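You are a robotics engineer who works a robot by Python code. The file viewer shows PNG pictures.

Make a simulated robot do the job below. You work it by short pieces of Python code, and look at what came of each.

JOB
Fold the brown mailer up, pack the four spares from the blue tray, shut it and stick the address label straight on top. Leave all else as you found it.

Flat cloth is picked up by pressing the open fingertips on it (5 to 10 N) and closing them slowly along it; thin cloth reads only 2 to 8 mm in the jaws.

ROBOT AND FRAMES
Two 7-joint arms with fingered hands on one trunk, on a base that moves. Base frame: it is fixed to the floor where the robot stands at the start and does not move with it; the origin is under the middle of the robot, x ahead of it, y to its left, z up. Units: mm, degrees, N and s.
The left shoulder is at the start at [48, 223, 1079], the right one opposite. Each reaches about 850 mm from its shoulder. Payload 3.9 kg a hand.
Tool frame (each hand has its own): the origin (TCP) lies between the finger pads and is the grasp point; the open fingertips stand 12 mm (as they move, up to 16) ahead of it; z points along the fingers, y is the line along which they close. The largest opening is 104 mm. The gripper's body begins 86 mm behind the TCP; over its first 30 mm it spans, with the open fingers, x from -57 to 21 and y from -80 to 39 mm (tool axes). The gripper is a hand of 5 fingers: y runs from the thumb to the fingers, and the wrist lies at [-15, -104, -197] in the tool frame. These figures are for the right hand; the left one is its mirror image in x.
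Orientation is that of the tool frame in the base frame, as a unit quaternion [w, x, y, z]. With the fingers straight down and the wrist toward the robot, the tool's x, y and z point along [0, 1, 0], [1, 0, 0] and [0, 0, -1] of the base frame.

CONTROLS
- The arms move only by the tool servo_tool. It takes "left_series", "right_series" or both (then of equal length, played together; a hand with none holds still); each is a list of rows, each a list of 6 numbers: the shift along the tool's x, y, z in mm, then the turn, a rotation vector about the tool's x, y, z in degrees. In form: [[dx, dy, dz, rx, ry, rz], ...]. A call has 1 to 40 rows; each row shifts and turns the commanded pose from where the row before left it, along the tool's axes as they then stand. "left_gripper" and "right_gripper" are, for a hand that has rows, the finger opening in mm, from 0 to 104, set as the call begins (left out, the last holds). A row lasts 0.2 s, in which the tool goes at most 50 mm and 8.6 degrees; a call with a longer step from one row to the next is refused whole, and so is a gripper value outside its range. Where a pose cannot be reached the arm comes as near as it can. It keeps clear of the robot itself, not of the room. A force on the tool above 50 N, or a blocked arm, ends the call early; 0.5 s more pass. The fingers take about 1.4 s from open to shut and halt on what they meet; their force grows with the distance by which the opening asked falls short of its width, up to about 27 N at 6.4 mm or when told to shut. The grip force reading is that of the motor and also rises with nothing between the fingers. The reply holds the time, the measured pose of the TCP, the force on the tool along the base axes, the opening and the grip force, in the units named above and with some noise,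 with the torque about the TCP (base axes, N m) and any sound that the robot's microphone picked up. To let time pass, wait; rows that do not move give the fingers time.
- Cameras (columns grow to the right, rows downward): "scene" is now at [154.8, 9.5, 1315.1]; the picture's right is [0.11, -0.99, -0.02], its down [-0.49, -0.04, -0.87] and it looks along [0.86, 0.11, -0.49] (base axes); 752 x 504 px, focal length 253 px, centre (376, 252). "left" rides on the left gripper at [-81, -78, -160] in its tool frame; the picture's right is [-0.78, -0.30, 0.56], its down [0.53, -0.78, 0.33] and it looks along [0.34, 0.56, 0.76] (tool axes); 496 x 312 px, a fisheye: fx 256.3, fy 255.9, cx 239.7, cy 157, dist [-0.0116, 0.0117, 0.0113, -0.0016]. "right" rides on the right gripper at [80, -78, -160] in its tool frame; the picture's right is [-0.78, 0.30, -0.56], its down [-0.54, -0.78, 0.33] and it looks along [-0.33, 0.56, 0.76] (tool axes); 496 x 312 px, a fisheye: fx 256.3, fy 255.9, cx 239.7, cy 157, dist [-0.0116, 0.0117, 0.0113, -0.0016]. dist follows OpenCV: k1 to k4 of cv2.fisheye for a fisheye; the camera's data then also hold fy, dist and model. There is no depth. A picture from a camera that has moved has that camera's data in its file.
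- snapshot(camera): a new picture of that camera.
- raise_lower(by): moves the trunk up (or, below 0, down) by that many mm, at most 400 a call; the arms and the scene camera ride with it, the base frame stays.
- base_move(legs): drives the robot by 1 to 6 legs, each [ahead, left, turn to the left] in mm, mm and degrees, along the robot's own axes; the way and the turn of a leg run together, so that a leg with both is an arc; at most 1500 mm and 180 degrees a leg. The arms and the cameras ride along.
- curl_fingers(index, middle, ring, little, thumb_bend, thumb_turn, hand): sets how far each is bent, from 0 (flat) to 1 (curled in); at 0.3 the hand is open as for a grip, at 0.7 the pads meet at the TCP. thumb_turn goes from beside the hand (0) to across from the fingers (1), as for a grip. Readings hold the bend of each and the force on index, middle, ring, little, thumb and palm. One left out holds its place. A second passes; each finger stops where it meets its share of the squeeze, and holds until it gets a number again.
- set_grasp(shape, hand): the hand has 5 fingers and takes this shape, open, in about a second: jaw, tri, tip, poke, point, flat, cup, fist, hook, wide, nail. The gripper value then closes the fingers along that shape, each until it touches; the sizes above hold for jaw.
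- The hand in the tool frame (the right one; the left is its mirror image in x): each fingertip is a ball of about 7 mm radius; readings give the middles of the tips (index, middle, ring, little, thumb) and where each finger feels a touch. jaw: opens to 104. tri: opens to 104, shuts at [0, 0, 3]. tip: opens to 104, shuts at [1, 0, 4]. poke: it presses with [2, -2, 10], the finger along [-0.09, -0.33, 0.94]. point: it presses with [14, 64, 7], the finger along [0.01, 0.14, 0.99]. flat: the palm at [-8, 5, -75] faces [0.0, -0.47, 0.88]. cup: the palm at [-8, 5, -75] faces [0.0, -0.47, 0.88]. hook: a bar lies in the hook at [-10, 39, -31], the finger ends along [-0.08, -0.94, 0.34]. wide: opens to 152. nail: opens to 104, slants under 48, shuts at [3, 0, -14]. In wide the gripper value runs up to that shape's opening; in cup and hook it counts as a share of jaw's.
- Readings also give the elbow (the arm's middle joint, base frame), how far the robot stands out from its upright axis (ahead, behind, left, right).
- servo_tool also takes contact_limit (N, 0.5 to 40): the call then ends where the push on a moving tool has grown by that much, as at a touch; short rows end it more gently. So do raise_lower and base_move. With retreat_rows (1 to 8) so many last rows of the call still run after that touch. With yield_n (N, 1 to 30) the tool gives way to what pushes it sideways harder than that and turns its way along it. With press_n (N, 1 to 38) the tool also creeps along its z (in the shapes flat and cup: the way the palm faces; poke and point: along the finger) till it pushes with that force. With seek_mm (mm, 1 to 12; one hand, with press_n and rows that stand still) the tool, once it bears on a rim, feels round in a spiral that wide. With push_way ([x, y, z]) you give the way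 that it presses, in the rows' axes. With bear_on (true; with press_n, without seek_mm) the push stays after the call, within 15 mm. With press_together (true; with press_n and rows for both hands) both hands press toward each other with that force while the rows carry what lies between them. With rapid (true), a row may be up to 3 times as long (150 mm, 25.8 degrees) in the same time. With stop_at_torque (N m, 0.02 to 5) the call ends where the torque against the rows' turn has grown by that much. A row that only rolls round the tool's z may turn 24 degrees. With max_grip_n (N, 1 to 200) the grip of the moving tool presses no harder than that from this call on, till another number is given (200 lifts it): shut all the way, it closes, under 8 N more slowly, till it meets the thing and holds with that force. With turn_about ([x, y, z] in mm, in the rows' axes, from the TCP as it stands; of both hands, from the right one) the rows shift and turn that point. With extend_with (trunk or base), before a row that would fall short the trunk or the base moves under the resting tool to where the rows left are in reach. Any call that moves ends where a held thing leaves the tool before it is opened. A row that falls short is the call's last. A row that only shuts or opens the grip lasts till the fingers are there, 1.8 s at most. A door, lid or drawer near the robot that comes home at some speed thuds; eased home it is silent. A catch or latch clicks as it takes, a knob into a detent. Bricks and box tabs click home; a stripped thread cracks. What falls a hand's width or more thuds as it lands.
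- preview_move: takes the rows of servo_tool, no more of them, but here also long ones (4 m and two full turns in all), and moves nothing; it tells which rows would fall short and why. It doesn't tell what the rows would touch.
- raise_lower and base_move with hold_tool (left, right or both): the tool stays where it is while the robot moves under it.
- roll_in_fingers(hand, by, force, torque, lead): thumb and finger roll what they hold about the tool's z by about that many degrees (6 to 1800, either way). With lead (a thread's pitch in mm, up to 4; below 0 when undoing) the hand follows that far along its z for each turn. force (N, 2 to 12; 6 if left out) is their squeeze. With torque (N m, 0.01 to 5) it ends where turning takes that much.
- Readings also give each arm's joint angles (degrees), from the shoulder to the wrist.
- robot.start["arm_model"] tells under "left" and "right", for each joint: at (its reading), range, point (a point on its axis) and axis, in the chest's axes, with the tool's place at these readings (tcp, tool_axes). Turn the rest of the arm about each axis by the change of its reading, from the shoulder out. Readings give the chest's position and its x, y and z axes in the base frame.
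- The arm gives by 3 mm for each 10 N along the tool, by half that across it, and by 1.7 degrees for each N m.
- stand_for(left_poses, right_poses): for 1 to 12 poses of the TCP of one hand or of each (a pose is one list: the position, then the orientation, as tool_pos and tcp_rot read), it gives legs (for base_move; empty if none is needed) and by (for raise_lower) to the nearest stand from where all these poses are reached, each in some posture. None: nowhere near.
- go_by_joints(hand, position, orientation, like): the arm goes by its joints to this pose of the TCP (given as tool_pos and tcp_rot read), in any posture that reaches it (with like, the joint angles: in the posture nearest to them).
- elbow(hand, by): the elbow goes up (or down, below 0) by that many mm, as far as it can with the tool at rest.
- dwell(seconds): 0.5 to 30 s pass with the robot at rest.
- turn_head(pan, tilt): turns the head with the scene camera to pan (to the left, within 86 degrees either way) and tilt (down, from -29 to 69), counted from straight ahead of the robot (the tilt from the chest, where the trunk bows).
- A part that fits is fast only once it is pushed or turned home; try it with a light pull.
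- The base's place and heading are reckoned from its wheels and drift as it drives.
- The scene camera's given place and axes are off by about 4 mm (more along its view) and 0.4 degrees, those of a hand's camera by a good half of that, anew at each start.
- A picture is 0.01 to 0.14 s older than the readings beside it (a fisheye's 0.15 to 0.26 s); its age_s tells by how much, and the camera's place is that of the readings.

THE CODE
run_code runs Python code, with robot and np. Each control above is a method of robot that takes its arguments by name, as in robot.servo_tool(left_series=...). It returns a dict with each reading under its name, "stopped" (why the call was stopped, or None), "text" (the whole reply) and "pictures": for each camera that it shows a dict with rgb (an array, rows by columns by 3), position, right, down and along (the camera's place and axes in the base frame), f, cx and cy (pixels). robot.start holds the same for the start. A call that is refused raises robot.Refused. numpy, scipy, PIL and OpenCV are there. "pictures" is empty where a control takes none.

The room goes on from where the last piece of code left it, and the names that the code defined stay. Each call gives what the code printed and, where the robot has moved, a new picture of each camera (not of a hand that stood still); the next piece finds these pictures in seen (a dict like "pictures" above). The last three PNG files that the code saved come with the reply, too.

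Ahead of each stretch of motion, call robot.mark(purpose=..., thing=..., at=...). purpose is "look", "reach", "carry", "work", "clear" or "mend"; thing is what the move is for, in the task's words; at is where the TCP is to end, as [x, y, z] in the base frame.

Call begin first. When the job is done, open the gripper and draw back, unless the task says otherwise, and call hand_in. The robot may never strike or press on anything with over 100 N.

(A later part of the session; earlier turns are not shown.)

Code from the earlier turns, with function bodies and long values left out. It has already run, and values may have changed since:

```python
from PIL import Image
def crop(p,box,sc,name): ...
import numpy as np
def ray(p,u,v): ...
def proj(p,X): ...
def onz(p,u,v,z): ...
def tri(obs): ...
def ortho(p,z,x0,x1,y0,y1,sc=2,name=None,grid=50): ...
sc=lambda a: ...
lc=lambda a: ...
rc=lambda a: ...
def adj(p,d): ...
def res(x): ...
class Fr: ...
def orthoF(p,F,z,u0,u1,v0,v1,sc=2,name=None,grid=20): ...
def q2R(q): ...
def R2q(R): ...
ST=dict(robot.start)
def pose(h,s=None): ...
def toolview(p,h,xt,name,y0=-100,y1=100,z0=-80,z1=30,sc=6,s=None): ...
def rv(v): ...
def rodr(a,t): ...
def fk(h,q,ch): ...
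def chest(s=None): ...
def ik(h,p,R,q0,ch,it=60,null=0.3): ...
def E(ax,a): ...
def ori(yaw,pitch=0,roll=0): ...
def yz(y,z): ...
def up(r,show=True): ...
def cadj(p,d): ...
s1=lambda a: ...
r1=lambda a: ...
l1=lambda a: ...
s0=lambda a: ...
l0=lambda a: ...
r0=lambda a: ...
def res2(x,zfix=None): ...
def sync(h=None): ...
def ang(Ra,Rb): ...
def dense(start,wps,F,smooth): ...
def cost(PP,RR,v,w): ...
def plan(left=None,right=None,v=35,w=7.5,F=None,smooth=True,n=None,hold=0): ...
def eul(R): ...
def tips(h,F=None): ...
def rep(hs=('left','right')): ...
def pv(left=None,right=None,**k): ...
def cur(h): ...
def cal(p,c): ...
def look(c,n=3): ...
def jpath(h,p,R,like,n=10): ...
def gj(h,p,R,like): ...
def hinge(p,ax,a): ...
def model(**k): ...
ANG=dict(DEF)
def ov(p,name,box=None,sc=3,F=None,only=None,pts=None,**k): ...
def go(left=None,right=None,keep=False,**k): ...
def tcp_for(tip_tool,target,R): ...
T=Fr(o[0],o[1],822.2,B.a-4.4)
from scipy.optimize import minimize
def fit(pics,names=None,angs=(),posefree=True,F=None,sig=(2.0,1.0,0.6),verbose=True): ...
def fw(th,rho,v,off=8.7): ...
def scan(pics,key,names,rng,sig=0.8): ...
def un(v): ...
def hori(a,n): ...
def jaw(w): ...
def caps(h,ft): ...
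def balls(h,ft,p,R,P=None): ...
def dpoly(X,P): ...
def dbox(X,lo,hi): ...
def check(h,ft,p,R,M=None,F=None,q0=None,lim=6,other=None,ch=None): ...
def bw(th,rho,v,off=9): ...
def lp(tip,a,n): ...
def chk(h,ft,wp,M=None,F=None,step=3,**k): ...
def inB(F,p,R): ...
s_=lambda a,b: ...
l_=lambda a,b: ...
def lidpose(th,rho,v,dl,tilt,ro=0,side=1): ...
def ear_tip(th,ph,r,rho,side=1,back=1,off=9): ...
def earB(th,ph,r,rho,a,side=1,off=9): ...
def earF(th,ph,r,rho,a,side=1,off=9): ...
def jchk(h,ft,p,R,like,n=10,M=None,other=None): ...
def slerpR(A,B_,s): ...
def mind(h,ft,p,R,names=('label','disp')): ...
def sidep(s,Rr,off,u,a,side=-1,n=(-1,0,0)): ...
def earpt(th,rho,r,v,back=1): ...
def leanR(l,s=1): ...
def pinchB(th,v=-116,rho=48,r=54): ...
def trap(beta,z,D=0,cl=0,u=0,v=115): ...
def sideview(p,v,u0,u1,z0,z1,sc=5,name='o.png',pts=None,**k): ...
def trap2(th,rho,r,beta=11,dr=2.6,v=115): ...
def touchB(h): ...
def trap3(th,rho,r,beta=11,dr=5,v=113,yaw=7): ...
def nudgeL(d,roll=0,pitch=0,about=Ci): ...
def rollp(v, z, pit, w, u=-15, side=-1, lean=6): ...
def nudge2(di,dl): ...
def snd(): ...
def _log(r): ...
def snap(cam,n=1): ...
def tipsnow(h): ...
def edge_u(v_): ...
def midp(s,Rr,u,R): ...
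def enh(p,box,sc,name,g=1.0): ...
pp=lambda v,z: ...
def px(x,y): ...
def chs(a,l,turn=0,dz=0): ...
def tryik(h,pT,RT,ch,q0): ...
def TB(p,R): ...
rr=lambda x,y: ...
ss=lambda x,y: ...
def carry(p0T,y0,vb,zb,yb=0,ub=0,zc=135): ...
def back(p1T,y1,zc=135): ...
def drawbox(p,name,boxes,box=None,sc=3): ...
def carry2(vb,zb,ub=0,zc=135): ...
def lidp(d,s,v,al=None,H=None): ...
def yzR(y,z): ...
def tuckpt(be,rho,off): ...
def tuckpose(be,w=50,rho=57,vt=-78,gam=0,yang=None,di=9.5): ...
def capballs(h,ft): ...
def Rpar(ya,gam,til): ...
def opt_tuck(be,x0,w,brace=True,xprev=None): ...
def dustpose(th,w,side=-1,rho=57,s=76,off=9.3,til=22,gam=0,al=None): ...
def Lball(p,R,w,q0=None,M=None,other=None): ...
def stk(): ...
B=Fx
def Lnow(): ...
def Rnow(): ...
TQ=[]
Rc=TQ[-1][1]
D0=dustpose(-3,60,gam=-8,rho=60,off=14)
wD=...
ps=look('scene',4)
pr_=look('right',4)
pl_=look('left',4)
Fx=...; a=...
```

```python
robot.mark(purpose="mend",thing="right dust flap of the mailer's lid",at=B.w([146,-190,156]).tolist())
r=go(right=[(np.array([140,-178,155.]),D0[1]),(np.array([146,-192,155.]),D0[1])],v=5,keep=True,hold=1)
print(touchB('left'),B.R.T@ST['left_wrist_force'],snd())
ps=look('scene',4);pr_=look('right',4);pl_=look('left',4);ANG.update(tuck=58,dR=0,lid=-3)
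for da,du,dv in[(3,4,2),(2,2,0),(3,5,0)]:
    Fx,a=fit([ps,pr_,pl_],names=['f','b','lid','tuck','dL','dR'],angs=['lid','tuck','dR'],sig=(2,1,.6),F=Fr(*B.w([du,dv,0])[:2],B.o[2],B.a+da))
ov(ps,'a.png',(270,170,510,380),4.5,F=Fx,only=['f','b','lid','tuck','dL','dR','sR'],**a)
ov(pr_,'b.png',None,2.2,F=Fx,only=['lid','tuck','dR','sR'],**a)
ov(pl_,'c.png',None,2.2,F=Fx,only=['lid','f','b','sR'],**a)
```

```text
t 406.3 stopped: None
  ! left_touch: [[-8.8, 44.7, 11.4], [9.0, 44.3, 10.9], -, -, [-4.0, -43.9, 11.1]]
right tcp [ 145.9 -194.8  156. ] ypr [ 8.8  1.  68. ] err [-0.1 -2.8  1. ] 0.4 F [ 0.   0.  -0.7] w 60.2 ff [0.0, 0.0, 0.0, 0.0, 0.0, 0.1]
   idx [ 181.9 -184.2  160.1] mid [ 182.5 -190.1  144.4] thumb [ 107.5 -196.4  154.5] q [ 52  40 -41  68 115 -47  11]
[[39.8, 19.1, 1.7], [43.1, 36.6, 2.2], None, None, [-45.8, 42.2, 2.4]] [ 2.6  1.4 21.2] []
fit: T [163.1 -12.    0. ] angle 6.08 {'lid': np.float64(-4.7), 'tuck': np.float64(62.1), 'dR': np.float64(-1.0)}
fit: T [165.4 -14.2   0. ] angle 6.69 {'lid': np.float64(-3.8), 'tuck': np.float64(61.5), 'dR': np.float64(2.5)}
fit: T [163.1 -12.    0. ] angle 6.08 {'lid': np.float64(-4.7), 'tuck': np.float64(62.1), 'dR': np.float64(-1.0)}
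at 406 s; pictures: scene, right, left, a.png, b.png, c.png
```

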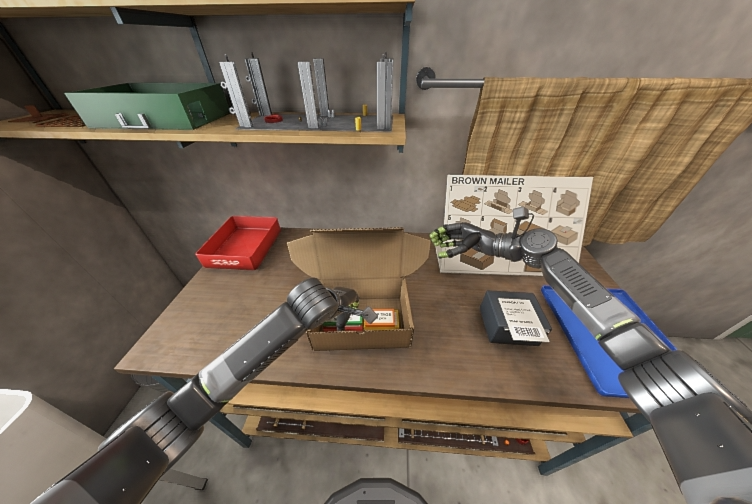

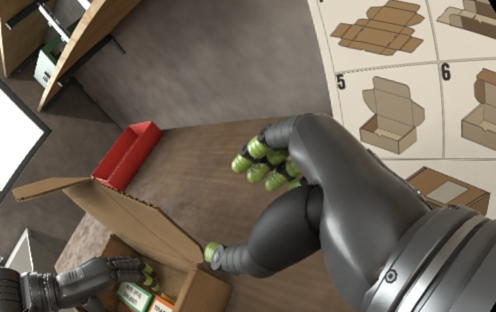

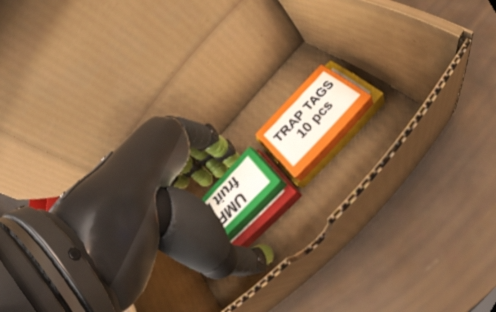

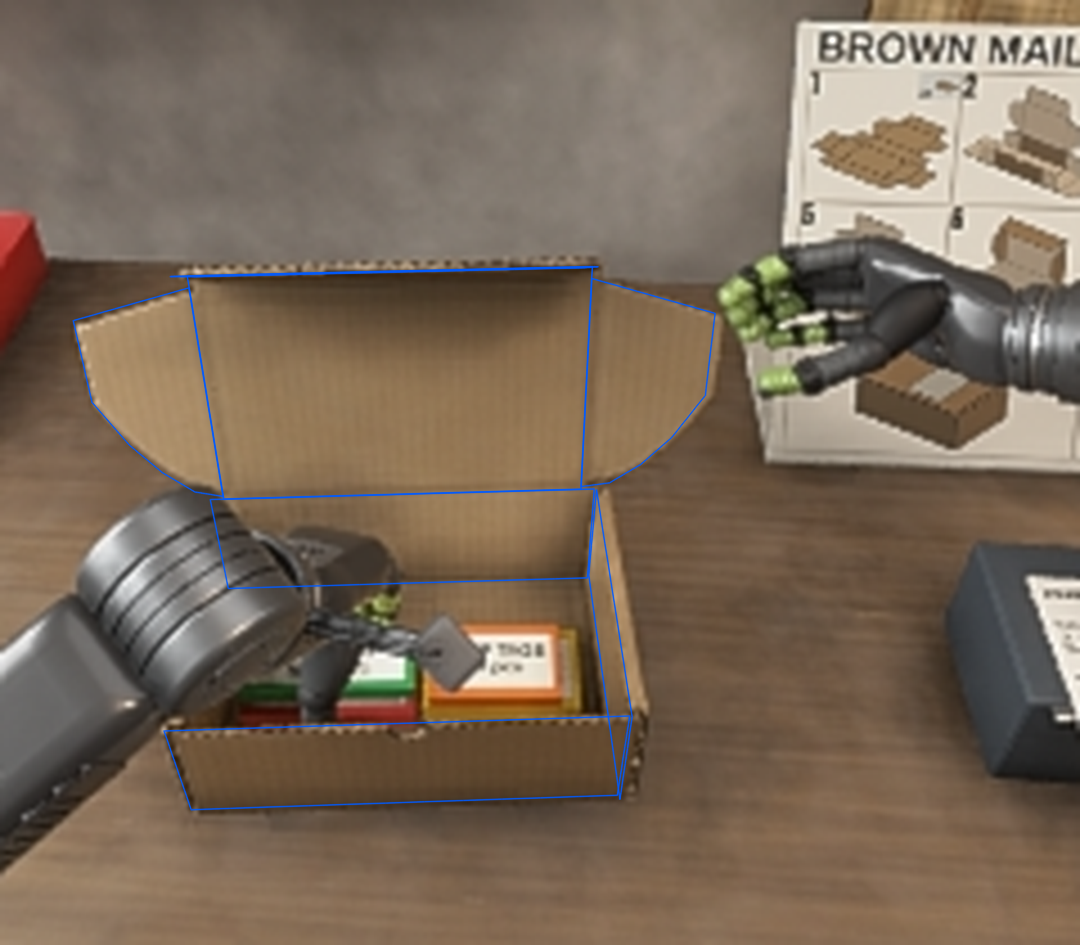

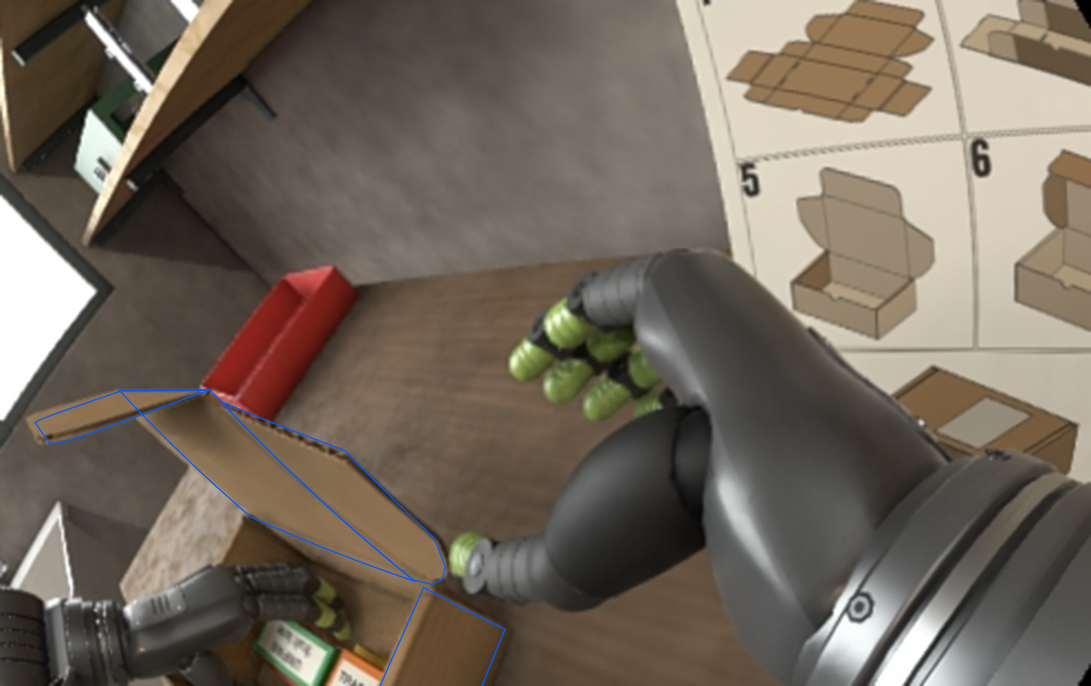

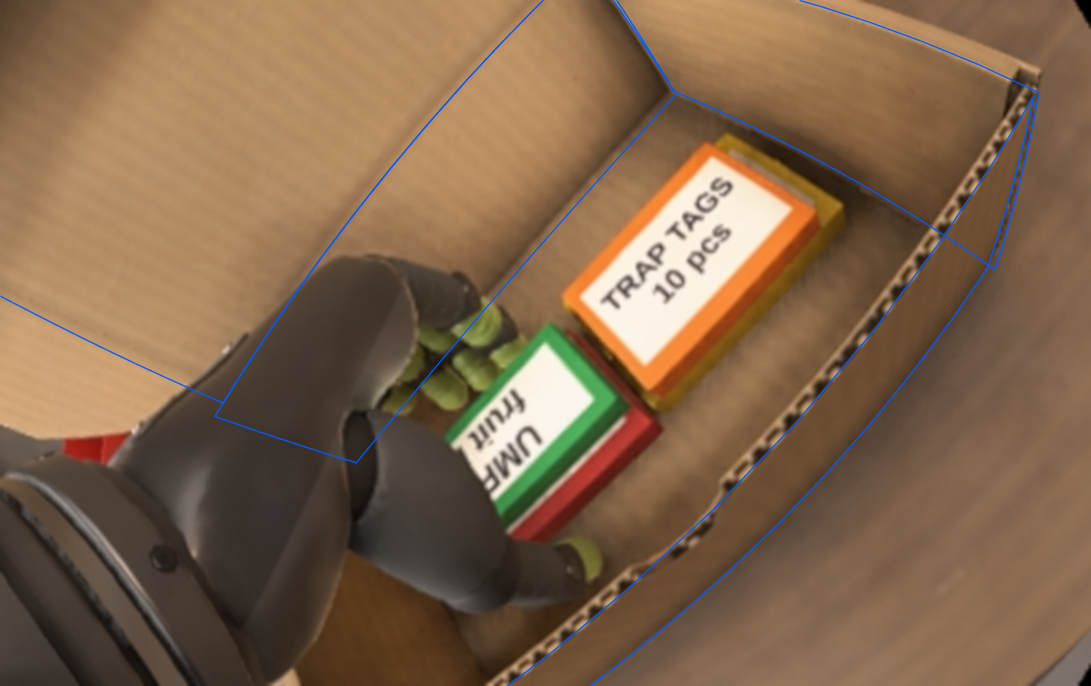

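```python
B=Fr(*T.w([164,-14,0])[:2],B.o[2],T.a+6.25);ANG.update(lid=-4.3,tuck=62,dR=0)
sync('right');p,R=cur('right');print(p)
De=dustpose(0,60,gam=-6,rho=90,off=21);D0=dustpose(0,60,gam=-6,rho=58,off=20)
robot.mark(purpose="work",thing="right dust flap of the mailer's lid",at=B.w(dustpose(95,60)[0]).tolist())
r=go(right=[De,D0],v=14,keep=False,contact_limit=6)
print(touchB('right'))
if not r['stopped']:
    r=go(right=[dustpose(5,60,gam=-6,rho=59),dustpose(25,60,gam=-5,rho=59),dustpose(48,60,gam=-3,rho=58)],v=9,keep=True)
    print(touchB('right'),B.R.T@ST['left_wrist_force'])
ps=look('scene',4);pr_=look('right',4);pl_=look('left',4);ANG.update(dR=35,lid=4)
Fx,a=fit([ps,pr_,pl_],names=['f','b','lid','tuck','dL','dR'],angs=['lid','dR'],sig=(3,2,1,.6))
ov(ps,'a.png',(270,170,510,380),4.5,F=Fx,only=['f','b','lid','tuck','dL','dR','sR'],**a)
ov(pr_,'b.png',None,2.2,F=Fx,only=['lid','tuck','dR','sR'],**a)
```

```text
[ 121.7 -211.4  156. ]
t 409.4 stopped: None
  ! left_touch: [[-9.1, 45.9, 11.3], [8.5, 43.6, 11.0], -, -, [-4.4, -43.9, 11.1]]
right tcp [ 145.5 -160.9  150. ] ypr [ 6.1 -0.  68.3] err [-2.3  2.4 -0.7] 0.3 F [-0.5  0.   0.1] w 60.2 ff [0.0, 0.0, 0.0, 0.0, 0.0, 0.0]
   idx [ 181.9 -151.4  153.9] mid [ 182.2 -157.2  138.2] thumb [ 107.1 -161.3  148.8] q [ 57  31 -44  59 114 -49   8]
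None
t 411.3 stopped: None
  ! left_touch: [[-9.0, 45.4, 11.0], [9.7, 44.3, 10.6], -, -, [-2.6, -43.6, 10.7]]
  ! right_touch: [-, -, -, -, [3.4, -44.4, 3.6]]
right tcp [  91.3 -153.6  157.9] ypr [ 2.3 -0.8 68.2] err [-0.1 -0.6 -0.1] 0.4 F [ 2.  -1.7 -0.8] w 58.3 ff [0.0, 0.0, 0.0, 0.0, 3.1, 0.0]
   idx [ 128.1 -146.1  161.6] mid [ 128.1 -151.9  145.9] thumb [  54.8 -153.7  156.7] q [ 50  41 -46  82 108 -38  24]
[None, None, None, None, [46.7, -151.4, 160.0]] [ 2.   2.1 21.1]
fit: T [161.3 -10.5   0. ] angle 5.63 {'lid': np.float64(16.7), 'dR': np.float64(17.0)}
at 411 s; pictures: scene, right, a.png, b.png
```

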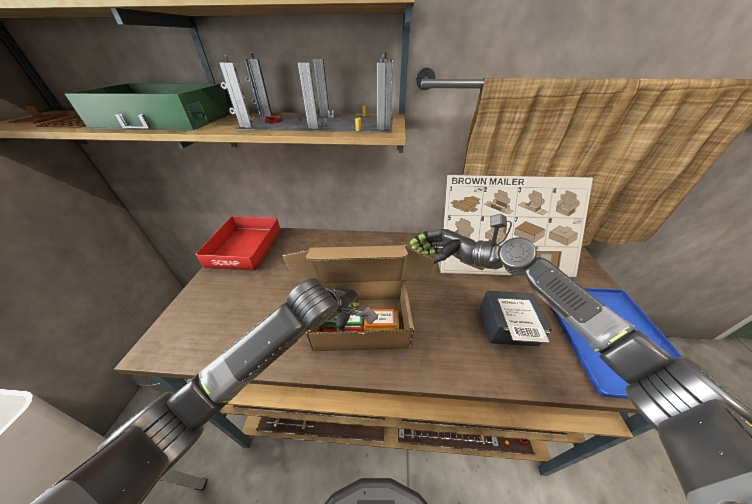

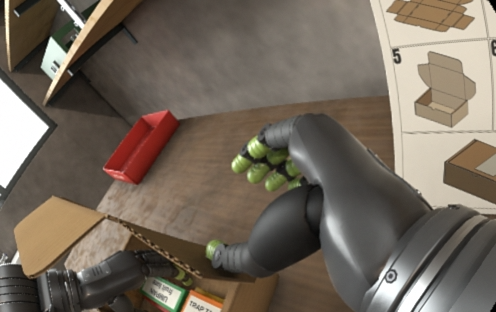

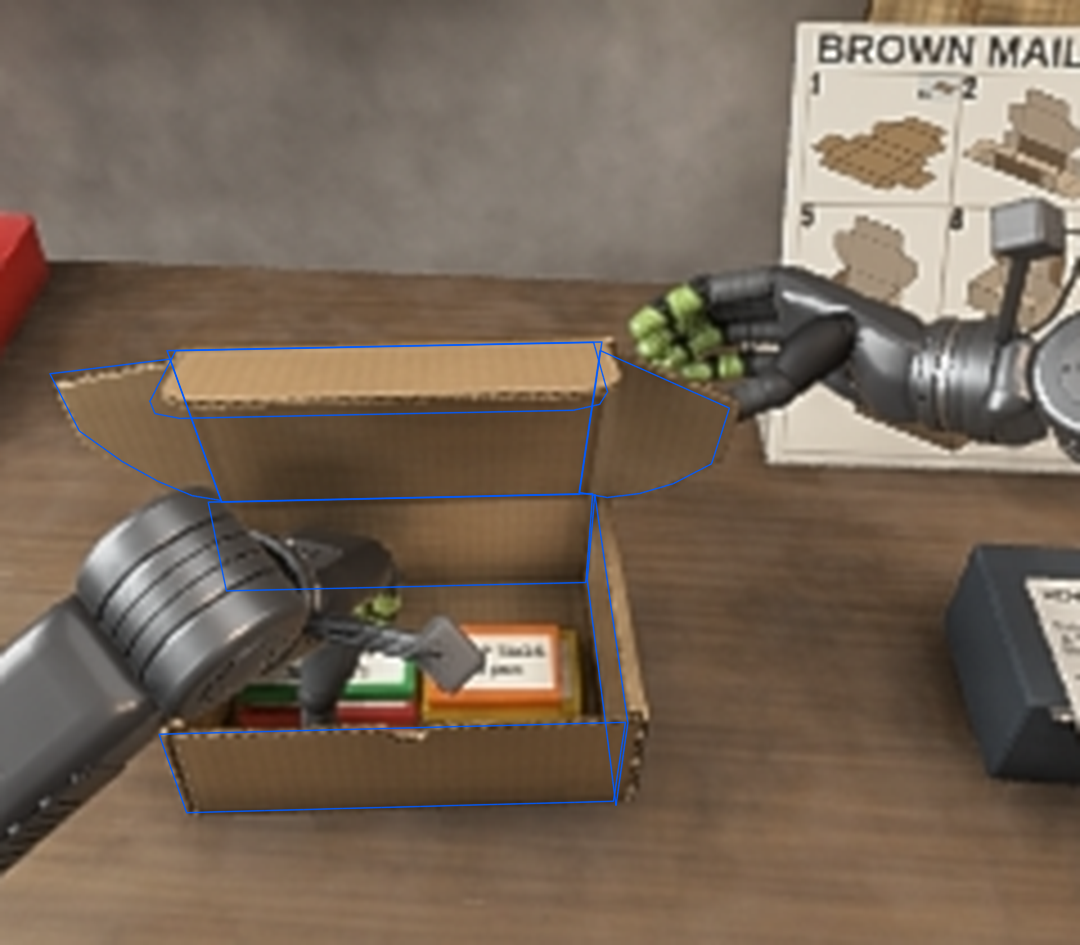

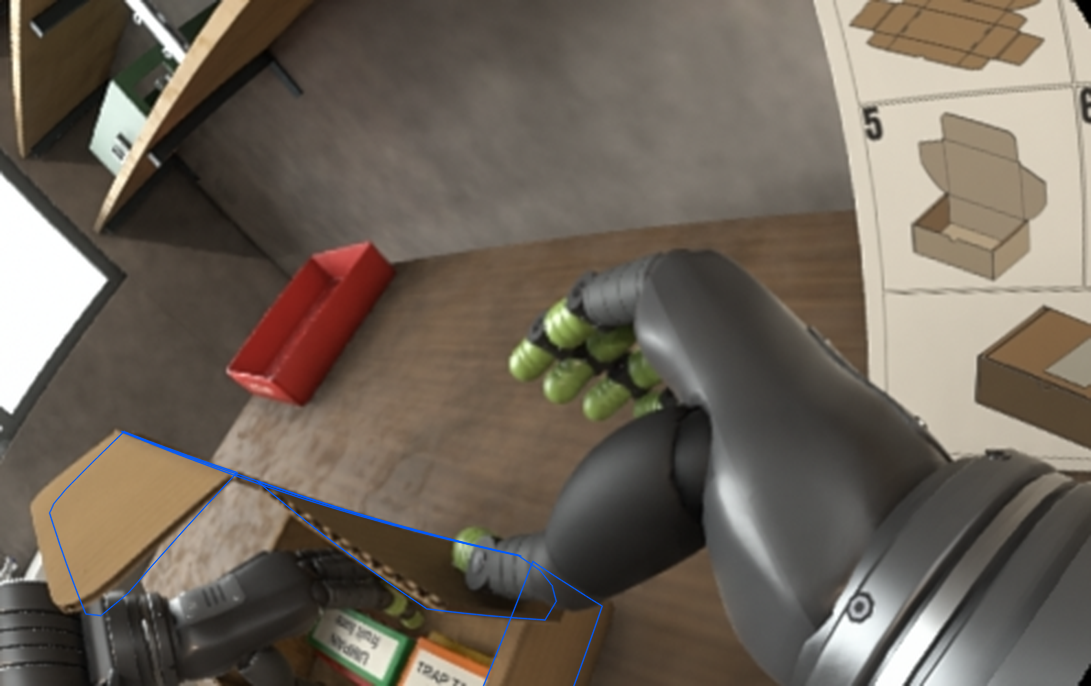

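```python
wp=[dustpose(24,60,gam=-4,rho=58,s=65,al=12),dustpose(45,60,gam=-2,rho=58,s=63,al=9),dustpose(70,60,rho=57,s=66,al=4)]
print([np.round(p) for p,R in wp],cur('right')[0])
r=go(right=wp,v=7,keep=True)
print(touchB('right'),B.R.T@ST['left_wrist_force'])
ps=look('scene',4);pr_=look('right',4);ANG.update(dR=62,lid=9,tuck=58)
Fx,a=fit([ps,pr_],names=['f','b','lid','tuck','dL','dR'],angs=['lid','dR'],sig=(3,2,1,.6),posefree=False)
ov(ps,'a.png',(270,170,510,380),4.5,F=Fx,only=['f','b','lid','tuck','dL','dR','sR'],**a)
ov(pr_,'b.png',None,2.2,F=Fx,only=['lid','tuck','dR','sR'],**a)
ANG['lid']=-4.3
```

```text
[array([  90., -163.,  138.]), array([  74., -156.,  135.]), array([  63., -137.,  140.])] [  91.4 -153.   158. ]
t 413.7 stopped: None
  ! left_touch: [[-8.6, 45.6, 11.7], [9.8, 44.6, 11.4], -, -, [-3.2, -43.7, 11.2]]
  ! right_touch: [-, -, -, -, [1.9, -44.6, 10.9]]
right tcp [  61.6 -137.7  141.4] ypr [ 0.1 -0.2 68.2] err [-1.7 -0.2  1.2] 0.4 F [ 1.4 -1.5 -0.9] w 62.0 ff [0.1, 0.0, 0.1, 0.0, 2.1, 0.1]
   idx [  98.7 -131.9  145.3] mid [  98.4 -137.8  129.5] thumb [  22.  -135.5  137.9] q [ 46  46 -51  92 101 -28  33]
[None, None, None, None, [16.9, -127.1, 139.2]] [ 1.4  1.2 20.2]
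fit: T [164. -14.   0.] angle 6.25 {'lid': np.float64(9.3), 'dR': np.float64(73.2)}
at 414 s; pictures: scene, right, a.png, b.png
```

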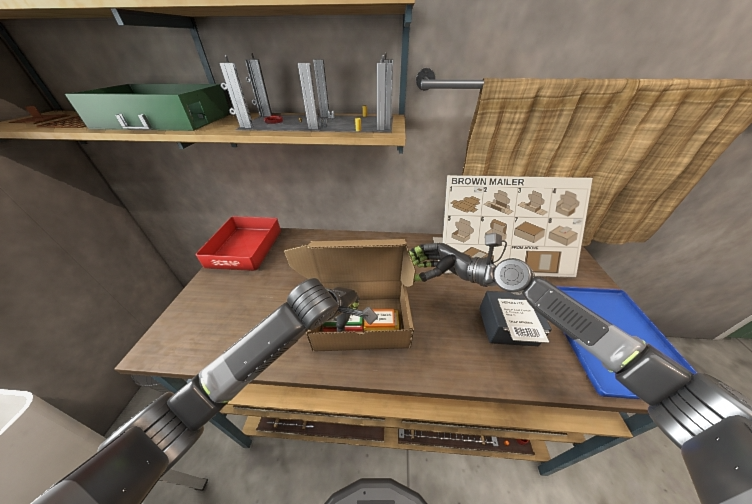

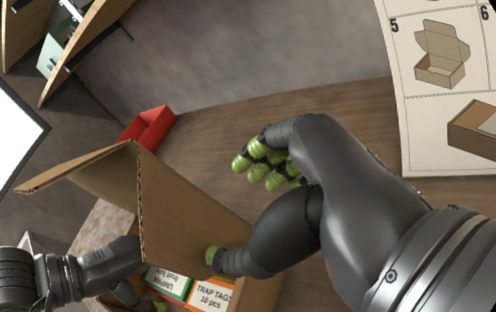

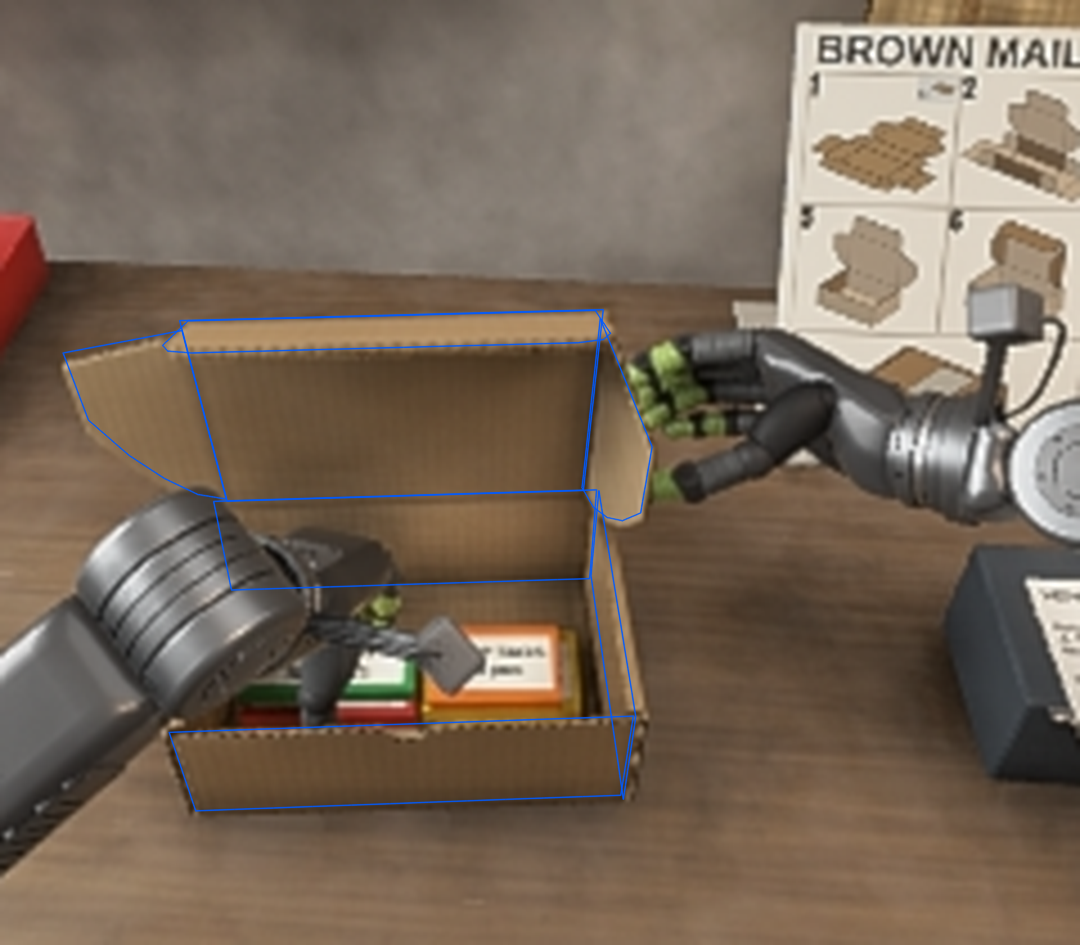

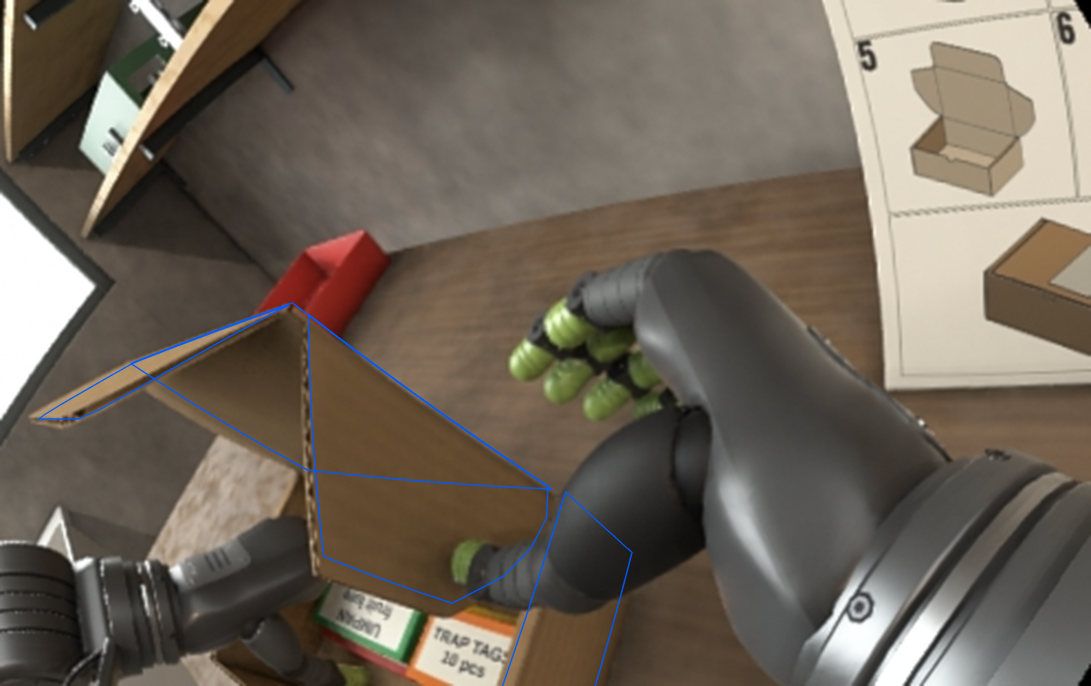

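```python
r=go(right=[dustpose(95,60,rho=56,s=70,al=2),dustpose(120,60,rho=55,s=74,al=-2)],v=10,keep=True)
print(touchB('right'))
r=go(right=[dustpose(135,46,rho=55,s=76,al=-3),dustpose(148,36,rho=55,s=76,al=-3)],v=9,rg=36,keep=True)
print(touchB('right'))
pe=lidp(1.2,76,-52,al=-3);Re=dustpose(178,0)[1]
r=go(right=[(pe,Re)],v=5,rg=0,max_grip_n=10,keep=True,hold=4)
print(touchB('right'))
ps=look('scene',4);pr_=look('right',4);a=dict(ANG);a.update(dR=177,lid=0)
ov(ps,'a.png',(270,170,510,380),4.5,only=['f','b','lid','tuck','dL','dR','sR'],**a)
```

```text
t 415.7 stopped: None
  ! left_touch: [[-8.5, 45.0, 11.2], [9.3, 43.9, 11.3], -, -, [-3.5, -44.3, 11.3]]
  ! right_touch: [-, -, -, -, [2.1, -35.0, 8.0]]
right tcp [ 67.  -88.1 156.9] ypr [ 0.2 -0.2 68.4] err [-1.5  1.7  3.2] 0.6 F [-0.8 -2.4 -0.3] w 60.0 ff [0.0, 0.1, 0.0, 0.1, 1.6, 0.1]
   idx [104.2 -82.2 160.8] mid [103.9 -88.  145. ] thumb [ 28.5 -85.4 155.7] q [ 53  42 -58  93  89 -24  48]
[None, None, None, None, [32.0, -80.1, 156.0]]
t 416.7 stopped: None
  ! left_touch: [[-8.1, 44.2, 10.4], [8.7, 44.0, 10.8], -, -, [-4.0, -44.6, 11.0]]
  ! right_touch: [-, -, -, -, [-0.2, -21.0, 5.3]]
right tcp [ 72.2 -65.9 156.9] ypr [ 0.3 -0.1 68.2] err [-1.   1.8  1.1] 0.5 F [-1.4 -0.4 -0.9] w 42.6 ff [0.0, 0.1, 0.0, 0.0, 1.3, 0.0]
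   idx [ 98.7 -60.  161.3] mid [102.3 -67.3 145.3] thumb [ 46.3 -64.  155.7] q [ 54  39 -59  92  83 -24  54]
[None, None, None, None, [51.2, -61.2, 154.8]]
t 419.0 stopped: None
  ! left_mean force: [2.03, 1.59, 20.56]
  ! left_touch: [[-8.8, 45.5, 10.9], [8.9, 44.0, 11.3], -, -, [-4.4, -44.4, 10.9]]
  ! right_mean force: [-0.3, -0.72, 0.2]
  ! right_touch: [[5.9, 8.1, 2.6], [-10.2, 7.3, 2.6], [-26.9, 5.8, 0.2], -, [0.4, -3.6, 1.9]]
right tcp [ 81.2 -49.9 154.5] ypr [ 0.3 -0.1 68.2] err [-1.8  2.1  1.6] 0.5 F [-0.1 -1.  -1. ] w 17.0 ff [3.1, 0.7, 0.5, 0.0, 3.6, 0.1]
   idx [ 93.8 -44.4 158.9] mid [ 93.6 -51.4 143.5] thumb [ 71.6 -48.4 153.7] q [ 55  36 -60  90  82 -24  55]
[[89.3, -45.3, 159.0], [88.5, -51.3, 144.1], [87.0, -59.7, 129.4], None, [77.6, -48.1, 154.2]]
at 419 s; pictures: scene, right, a.png
```

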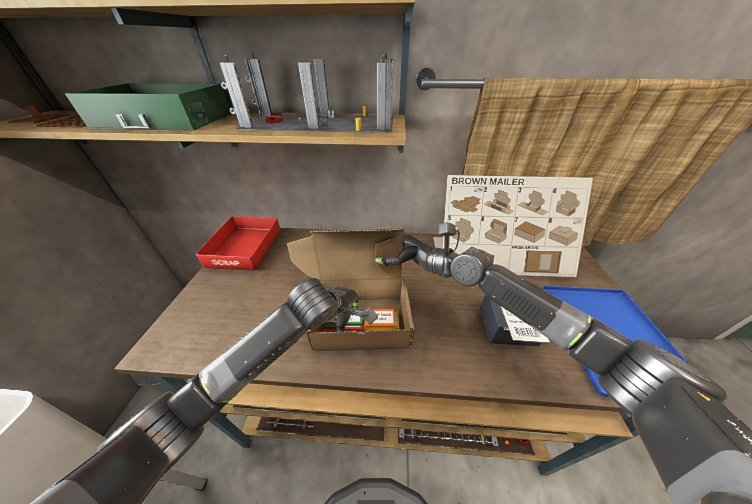

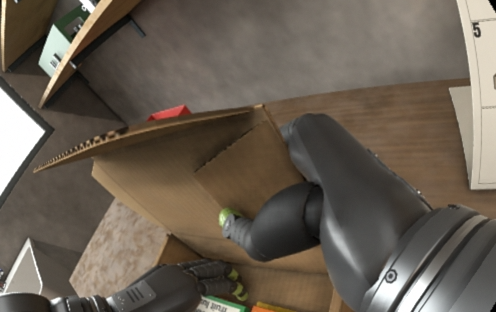

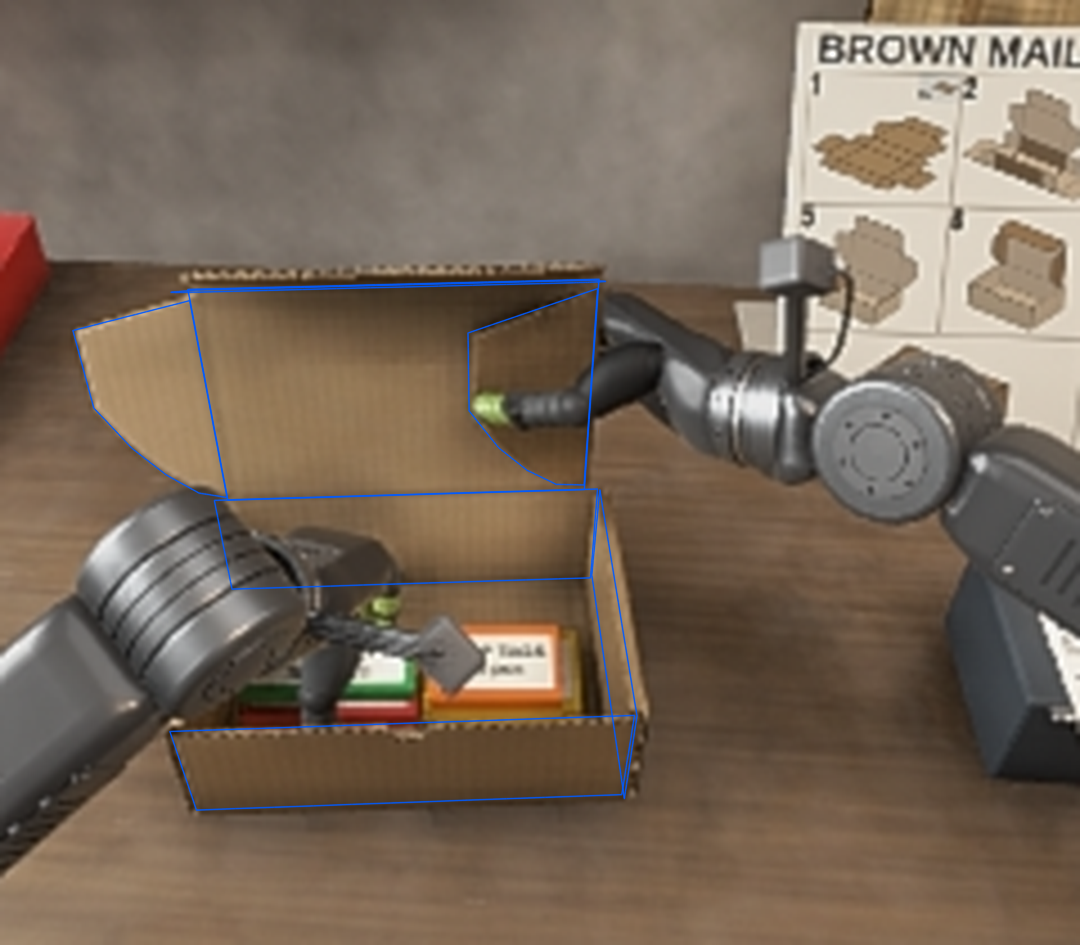

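```python
r=go(right=[(pe+[0,0,.2],Re)],rg=0,max_grip_n=12,keep=True,hold=4)
print(touchB('right'))
r=go(right=[dustpose(150,36,rho=55,s=76,al=-3),dustpose(125,56,rho=55,s=75,al=-2),dustpose(100,60,rho=56,s=74,al=0),dustpose(78,60,rho=57,s=74,al=0)],v=10,rg=60,keep=True,max_grip_n=200)
print(touchB('right'))
ps=look('scene',4);pr_=look('right',4);ANG.update(dR=88,lid=0)
Fx,a=fit([ps,pr_],names=['f','b','lid','tuck','dL','dR'],angs=['lid','dR','tuck'],sig=(2,1,.6),posefree=False)
ov(ps,'a.png',(270,170,510,380),4.5,F=Fx,only=['f','b','lid','tuck','dL','dR','sR'],**a)
ov(pr_,'b.png',None,2.2,F=Fx,only=['lid','tuck','dR','sR'],**a)
```

```text
t 420.1 stopped: None
  ! left_mean force: [1.69, 2.12, 20.82]
  ! left_touch: [[-9.1, 44.9, 10.8], [8.9, 44.4, 10.8], -, -, [-4.5, -43.7, 11.0]]
  ! right_mean force: [0.88, -2.04, 0.24]
  ! right_touch: [[7.3, 8.3, 4.3], [-9.3, 6.3, 4.0], [-27.3, 4.8, -0.1], [-42.8, 3.7, -12.0], [0.8, -5.1, 2.7]]
right tcp [ 80.9 -51.9 153.4] ypr [ 0.3 -0.1 68.2] err [-2.   0.1  0.3] 0.5 F [ 0.3 -2.3 -0.8] w 10.8 ff [5.5, 2.6, 1.4, 0.3, 9.4, 0.0]
   idx [ 93.4 -46.2 157.6] mid [ 92.4 -52.6 141.5] thumb [ 71.2 -50.5 152.4] q [ 55  36 -60  90  82 -24  54]
[[89.2, -45.2, 158.6], [87.2, -51.6, 143.3], [85.8, -62.1, 128.1], [84.8, -78.9, 118.1], [75.8, -49.2, 153.1]]
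t 422.3 stopped: None
  ! left_touch: [[-9.2, 46.1, 11.5], [9.5, 44.2, 11.0], -, -, [-4.2, -45.1, 11.2]]
right tcp [  65.6 -129.1  151.5] ypr [ 0.1 -0.2 68.2] err [ 1.2  1.1 -0.4] 0.4 F [ 0.6  0.1 -0.1] w 61.5 ff [0.0, 0.0, 0.1, 0.0, 0.1, 0.0]
   idx [ 102.6 -123.   155.7] mid [ 102.2 -129.4  139.9] thumb [  27.6 -127.3  150.8] q [ 49  45 -52  92  99 -28  37]
None
fit: T [164. -14.   0.] angle 6.25 {'lid': np.float64(1.6), 'dR': np.float64(93.6), 'tuck': np.float64(55.6)}
at 422 s; pictures: scene, right, a.png, b.png
```

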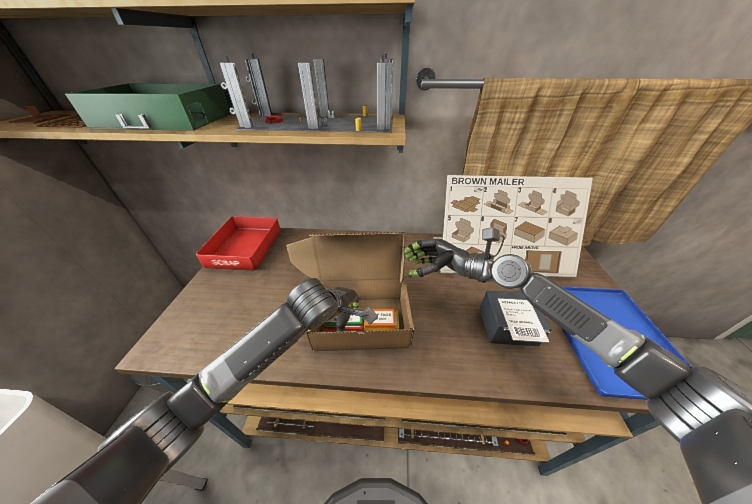

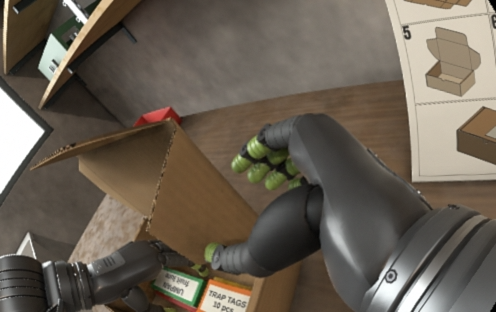

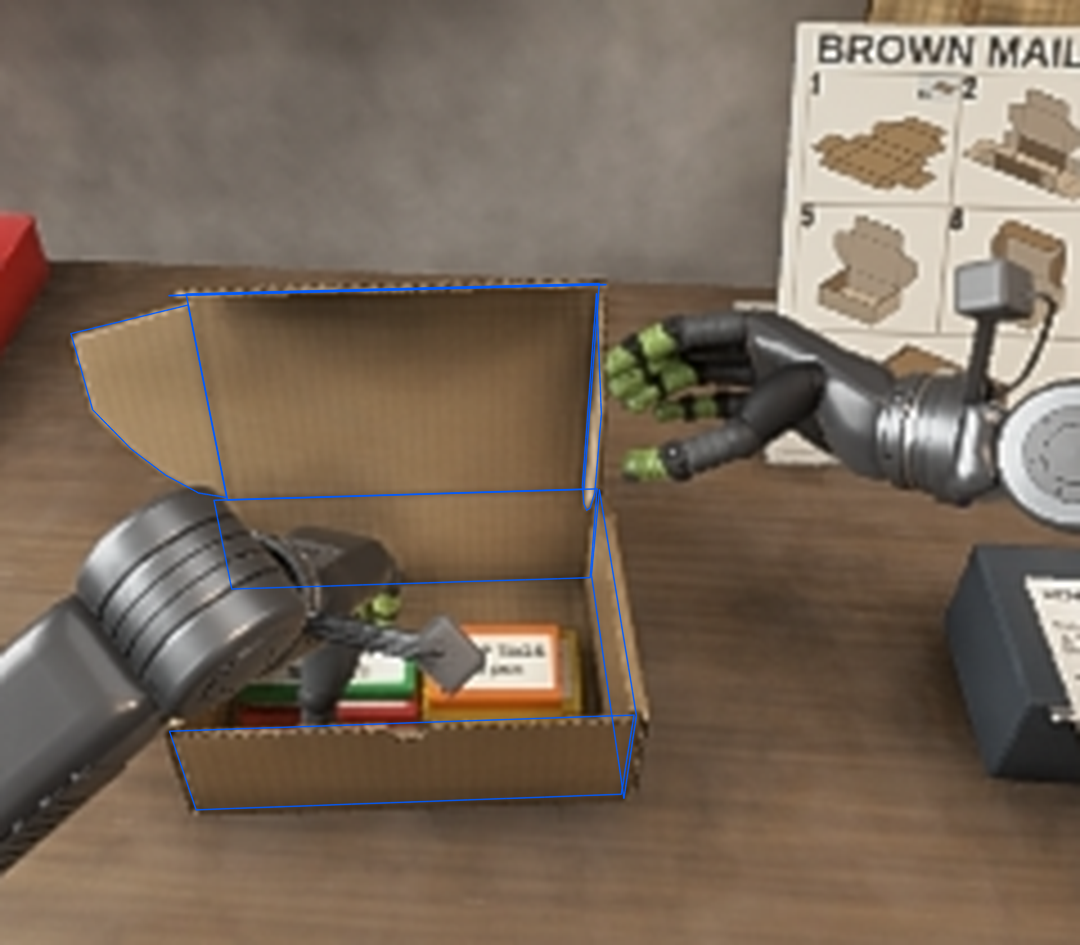

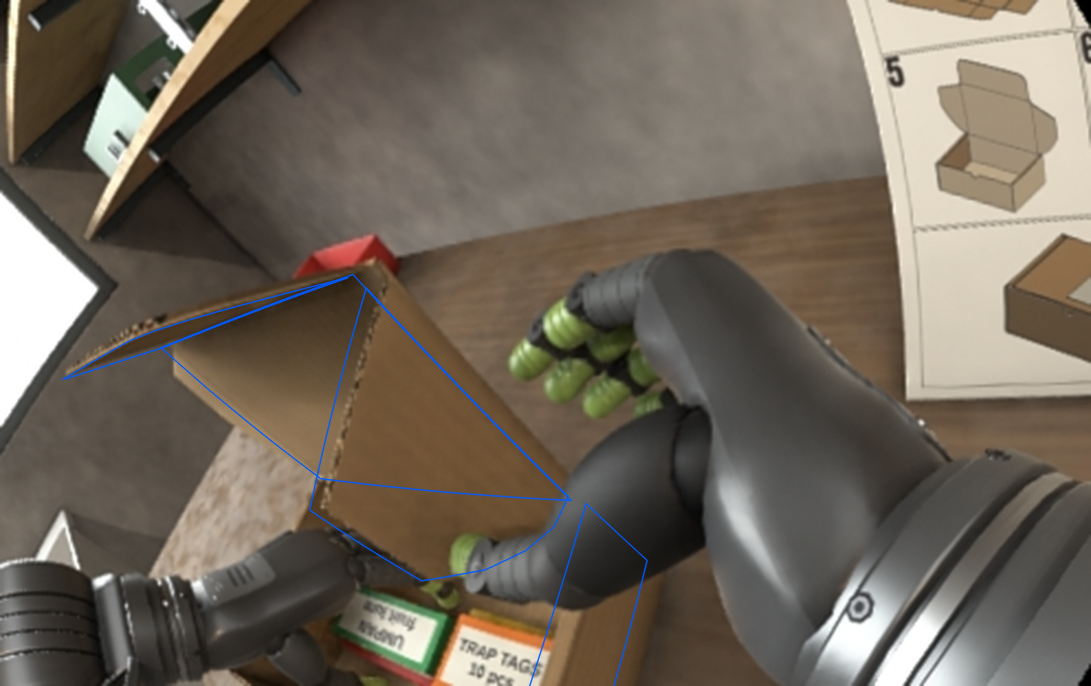

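```python
ANG.update(a);pl_=look('left',4);ps=look('scene',10)
im1=orthoF(ps,B,78.5,-100,100,-150,150,3.6,None,grid=20);Image.fromarray(im1).save('a.png')
im2=orthoF(pl_,B,78.5,-100,100,-150,150,3.6,None,grid=20);Image.fromarray(im2).save('b.png')
```

```text
at 422 s; pictures: a.png, b.png
```

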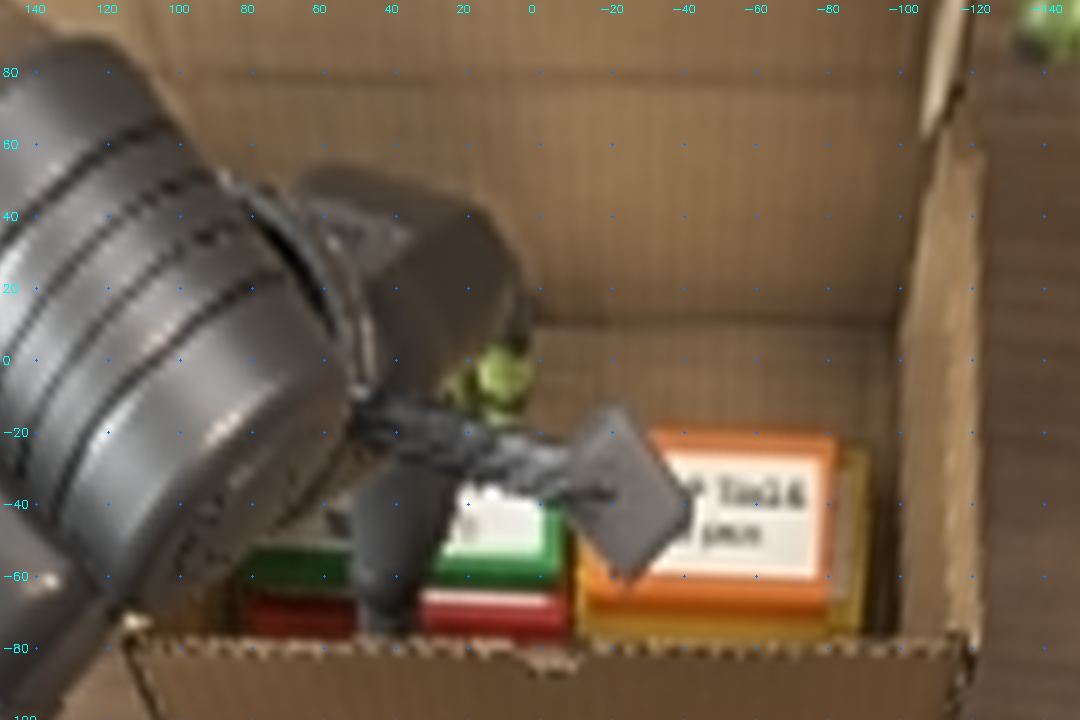

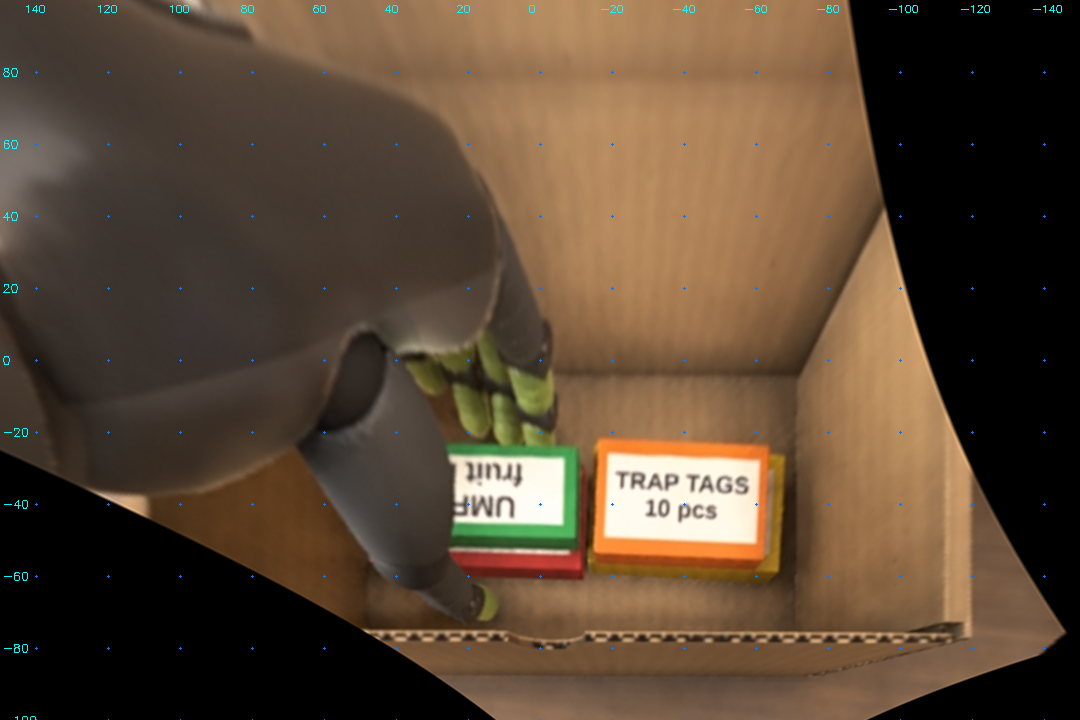

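```python
B=Fr(*B.w([-0.5,-2.5,0])[:2],B.o[2],B.a)
J=np.array(jaw(60))
def anchorR(side=-1,roll=25):
    def f(x):
        R=ori(x[0],x[1],roll);d=R@(J[0]-J[4]);return d[1]**2+(d[2]+.3)**2
    x=minimize(f,[-4,-1]).x;return ori(x[0],x[1],roll),x
RAn,xx=anchorR();print(xx)
pa=np.array([32,-115.5,85.8])-RAn@J[0]
print(pa,pa+RAn@J[4],pa+RAn@J[1],pa+RAn@J[2])
sync('right');p,R=cur('right')
wA=[(p+[-15,-14,-8],slerpR(R,RAn,.3)),(pa+[10,-16,28],slerpR(R,RAn,.9)),(pa+[0,-2,10],RAn),(pa+[0,0,4],RAn)]
chk('right',J,wA,step=1,lim=4,other=Lnow())
robot.mark(purpose="work",thing="mailer (hold it down by its right wall)",at=B.w(pa).tolist())
r=go(right=wA,v=16,hold=1)
```

```text
[-5.2 -1.6]
[  -5.4 -119.5   87.3] [ -43.2 -115.5   86.1] [  30.6 -130.6   78.1] [  30.2 -147.3   74.7]
   [  59 -136  148] q [ 52  48 -55  95  89 -30  46]  []
   [  51 -141  143] q [ 54  50 -58  99  79 -34  55]  []
   [  40 -140  138] q [ 56  50 -59 103  69 -39  63]  []
   [  28 -139  132] q [ 57  50 -60 107  61 -46  69]  []
   [  15 -138  124] q [ 58  49 -61 111  55 -53  73]  []
   [   4 -135  114] q [ 60  48 -63 114  49 -61  76]  []
   [  -5 -119   91] q [ 59  44 -66 115  43 -65  79]  ['t3/sR 3', 't3/s1R 4', 't3/s2R 4']
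t 424.4 stopped: None
  ! left_touch: [[-8.9, 44.8, 10.8], [8.9, 44.4, 11.1], -, -, [-4.2, -44.1, 11.0]]
right tcp [  -8.2 -120.6   92.8] ypr [-5.5 -1.8 24.9] err [-2.8 -1.1  1.5] 0.4 F [ 0.3 -0.5  0.6] w 61.5 ff [0.1, 0.0, 0.0, 0.0, 0.0, 0.1]
   idx [  29.4 -116.5   90.8] mid [  27.4 -131.9   83.7] thumb [ -46.  -116.5   92. ] q [ 63  45 -70 115  43 -64  82]
at 424 s; pictures: scene, right
```

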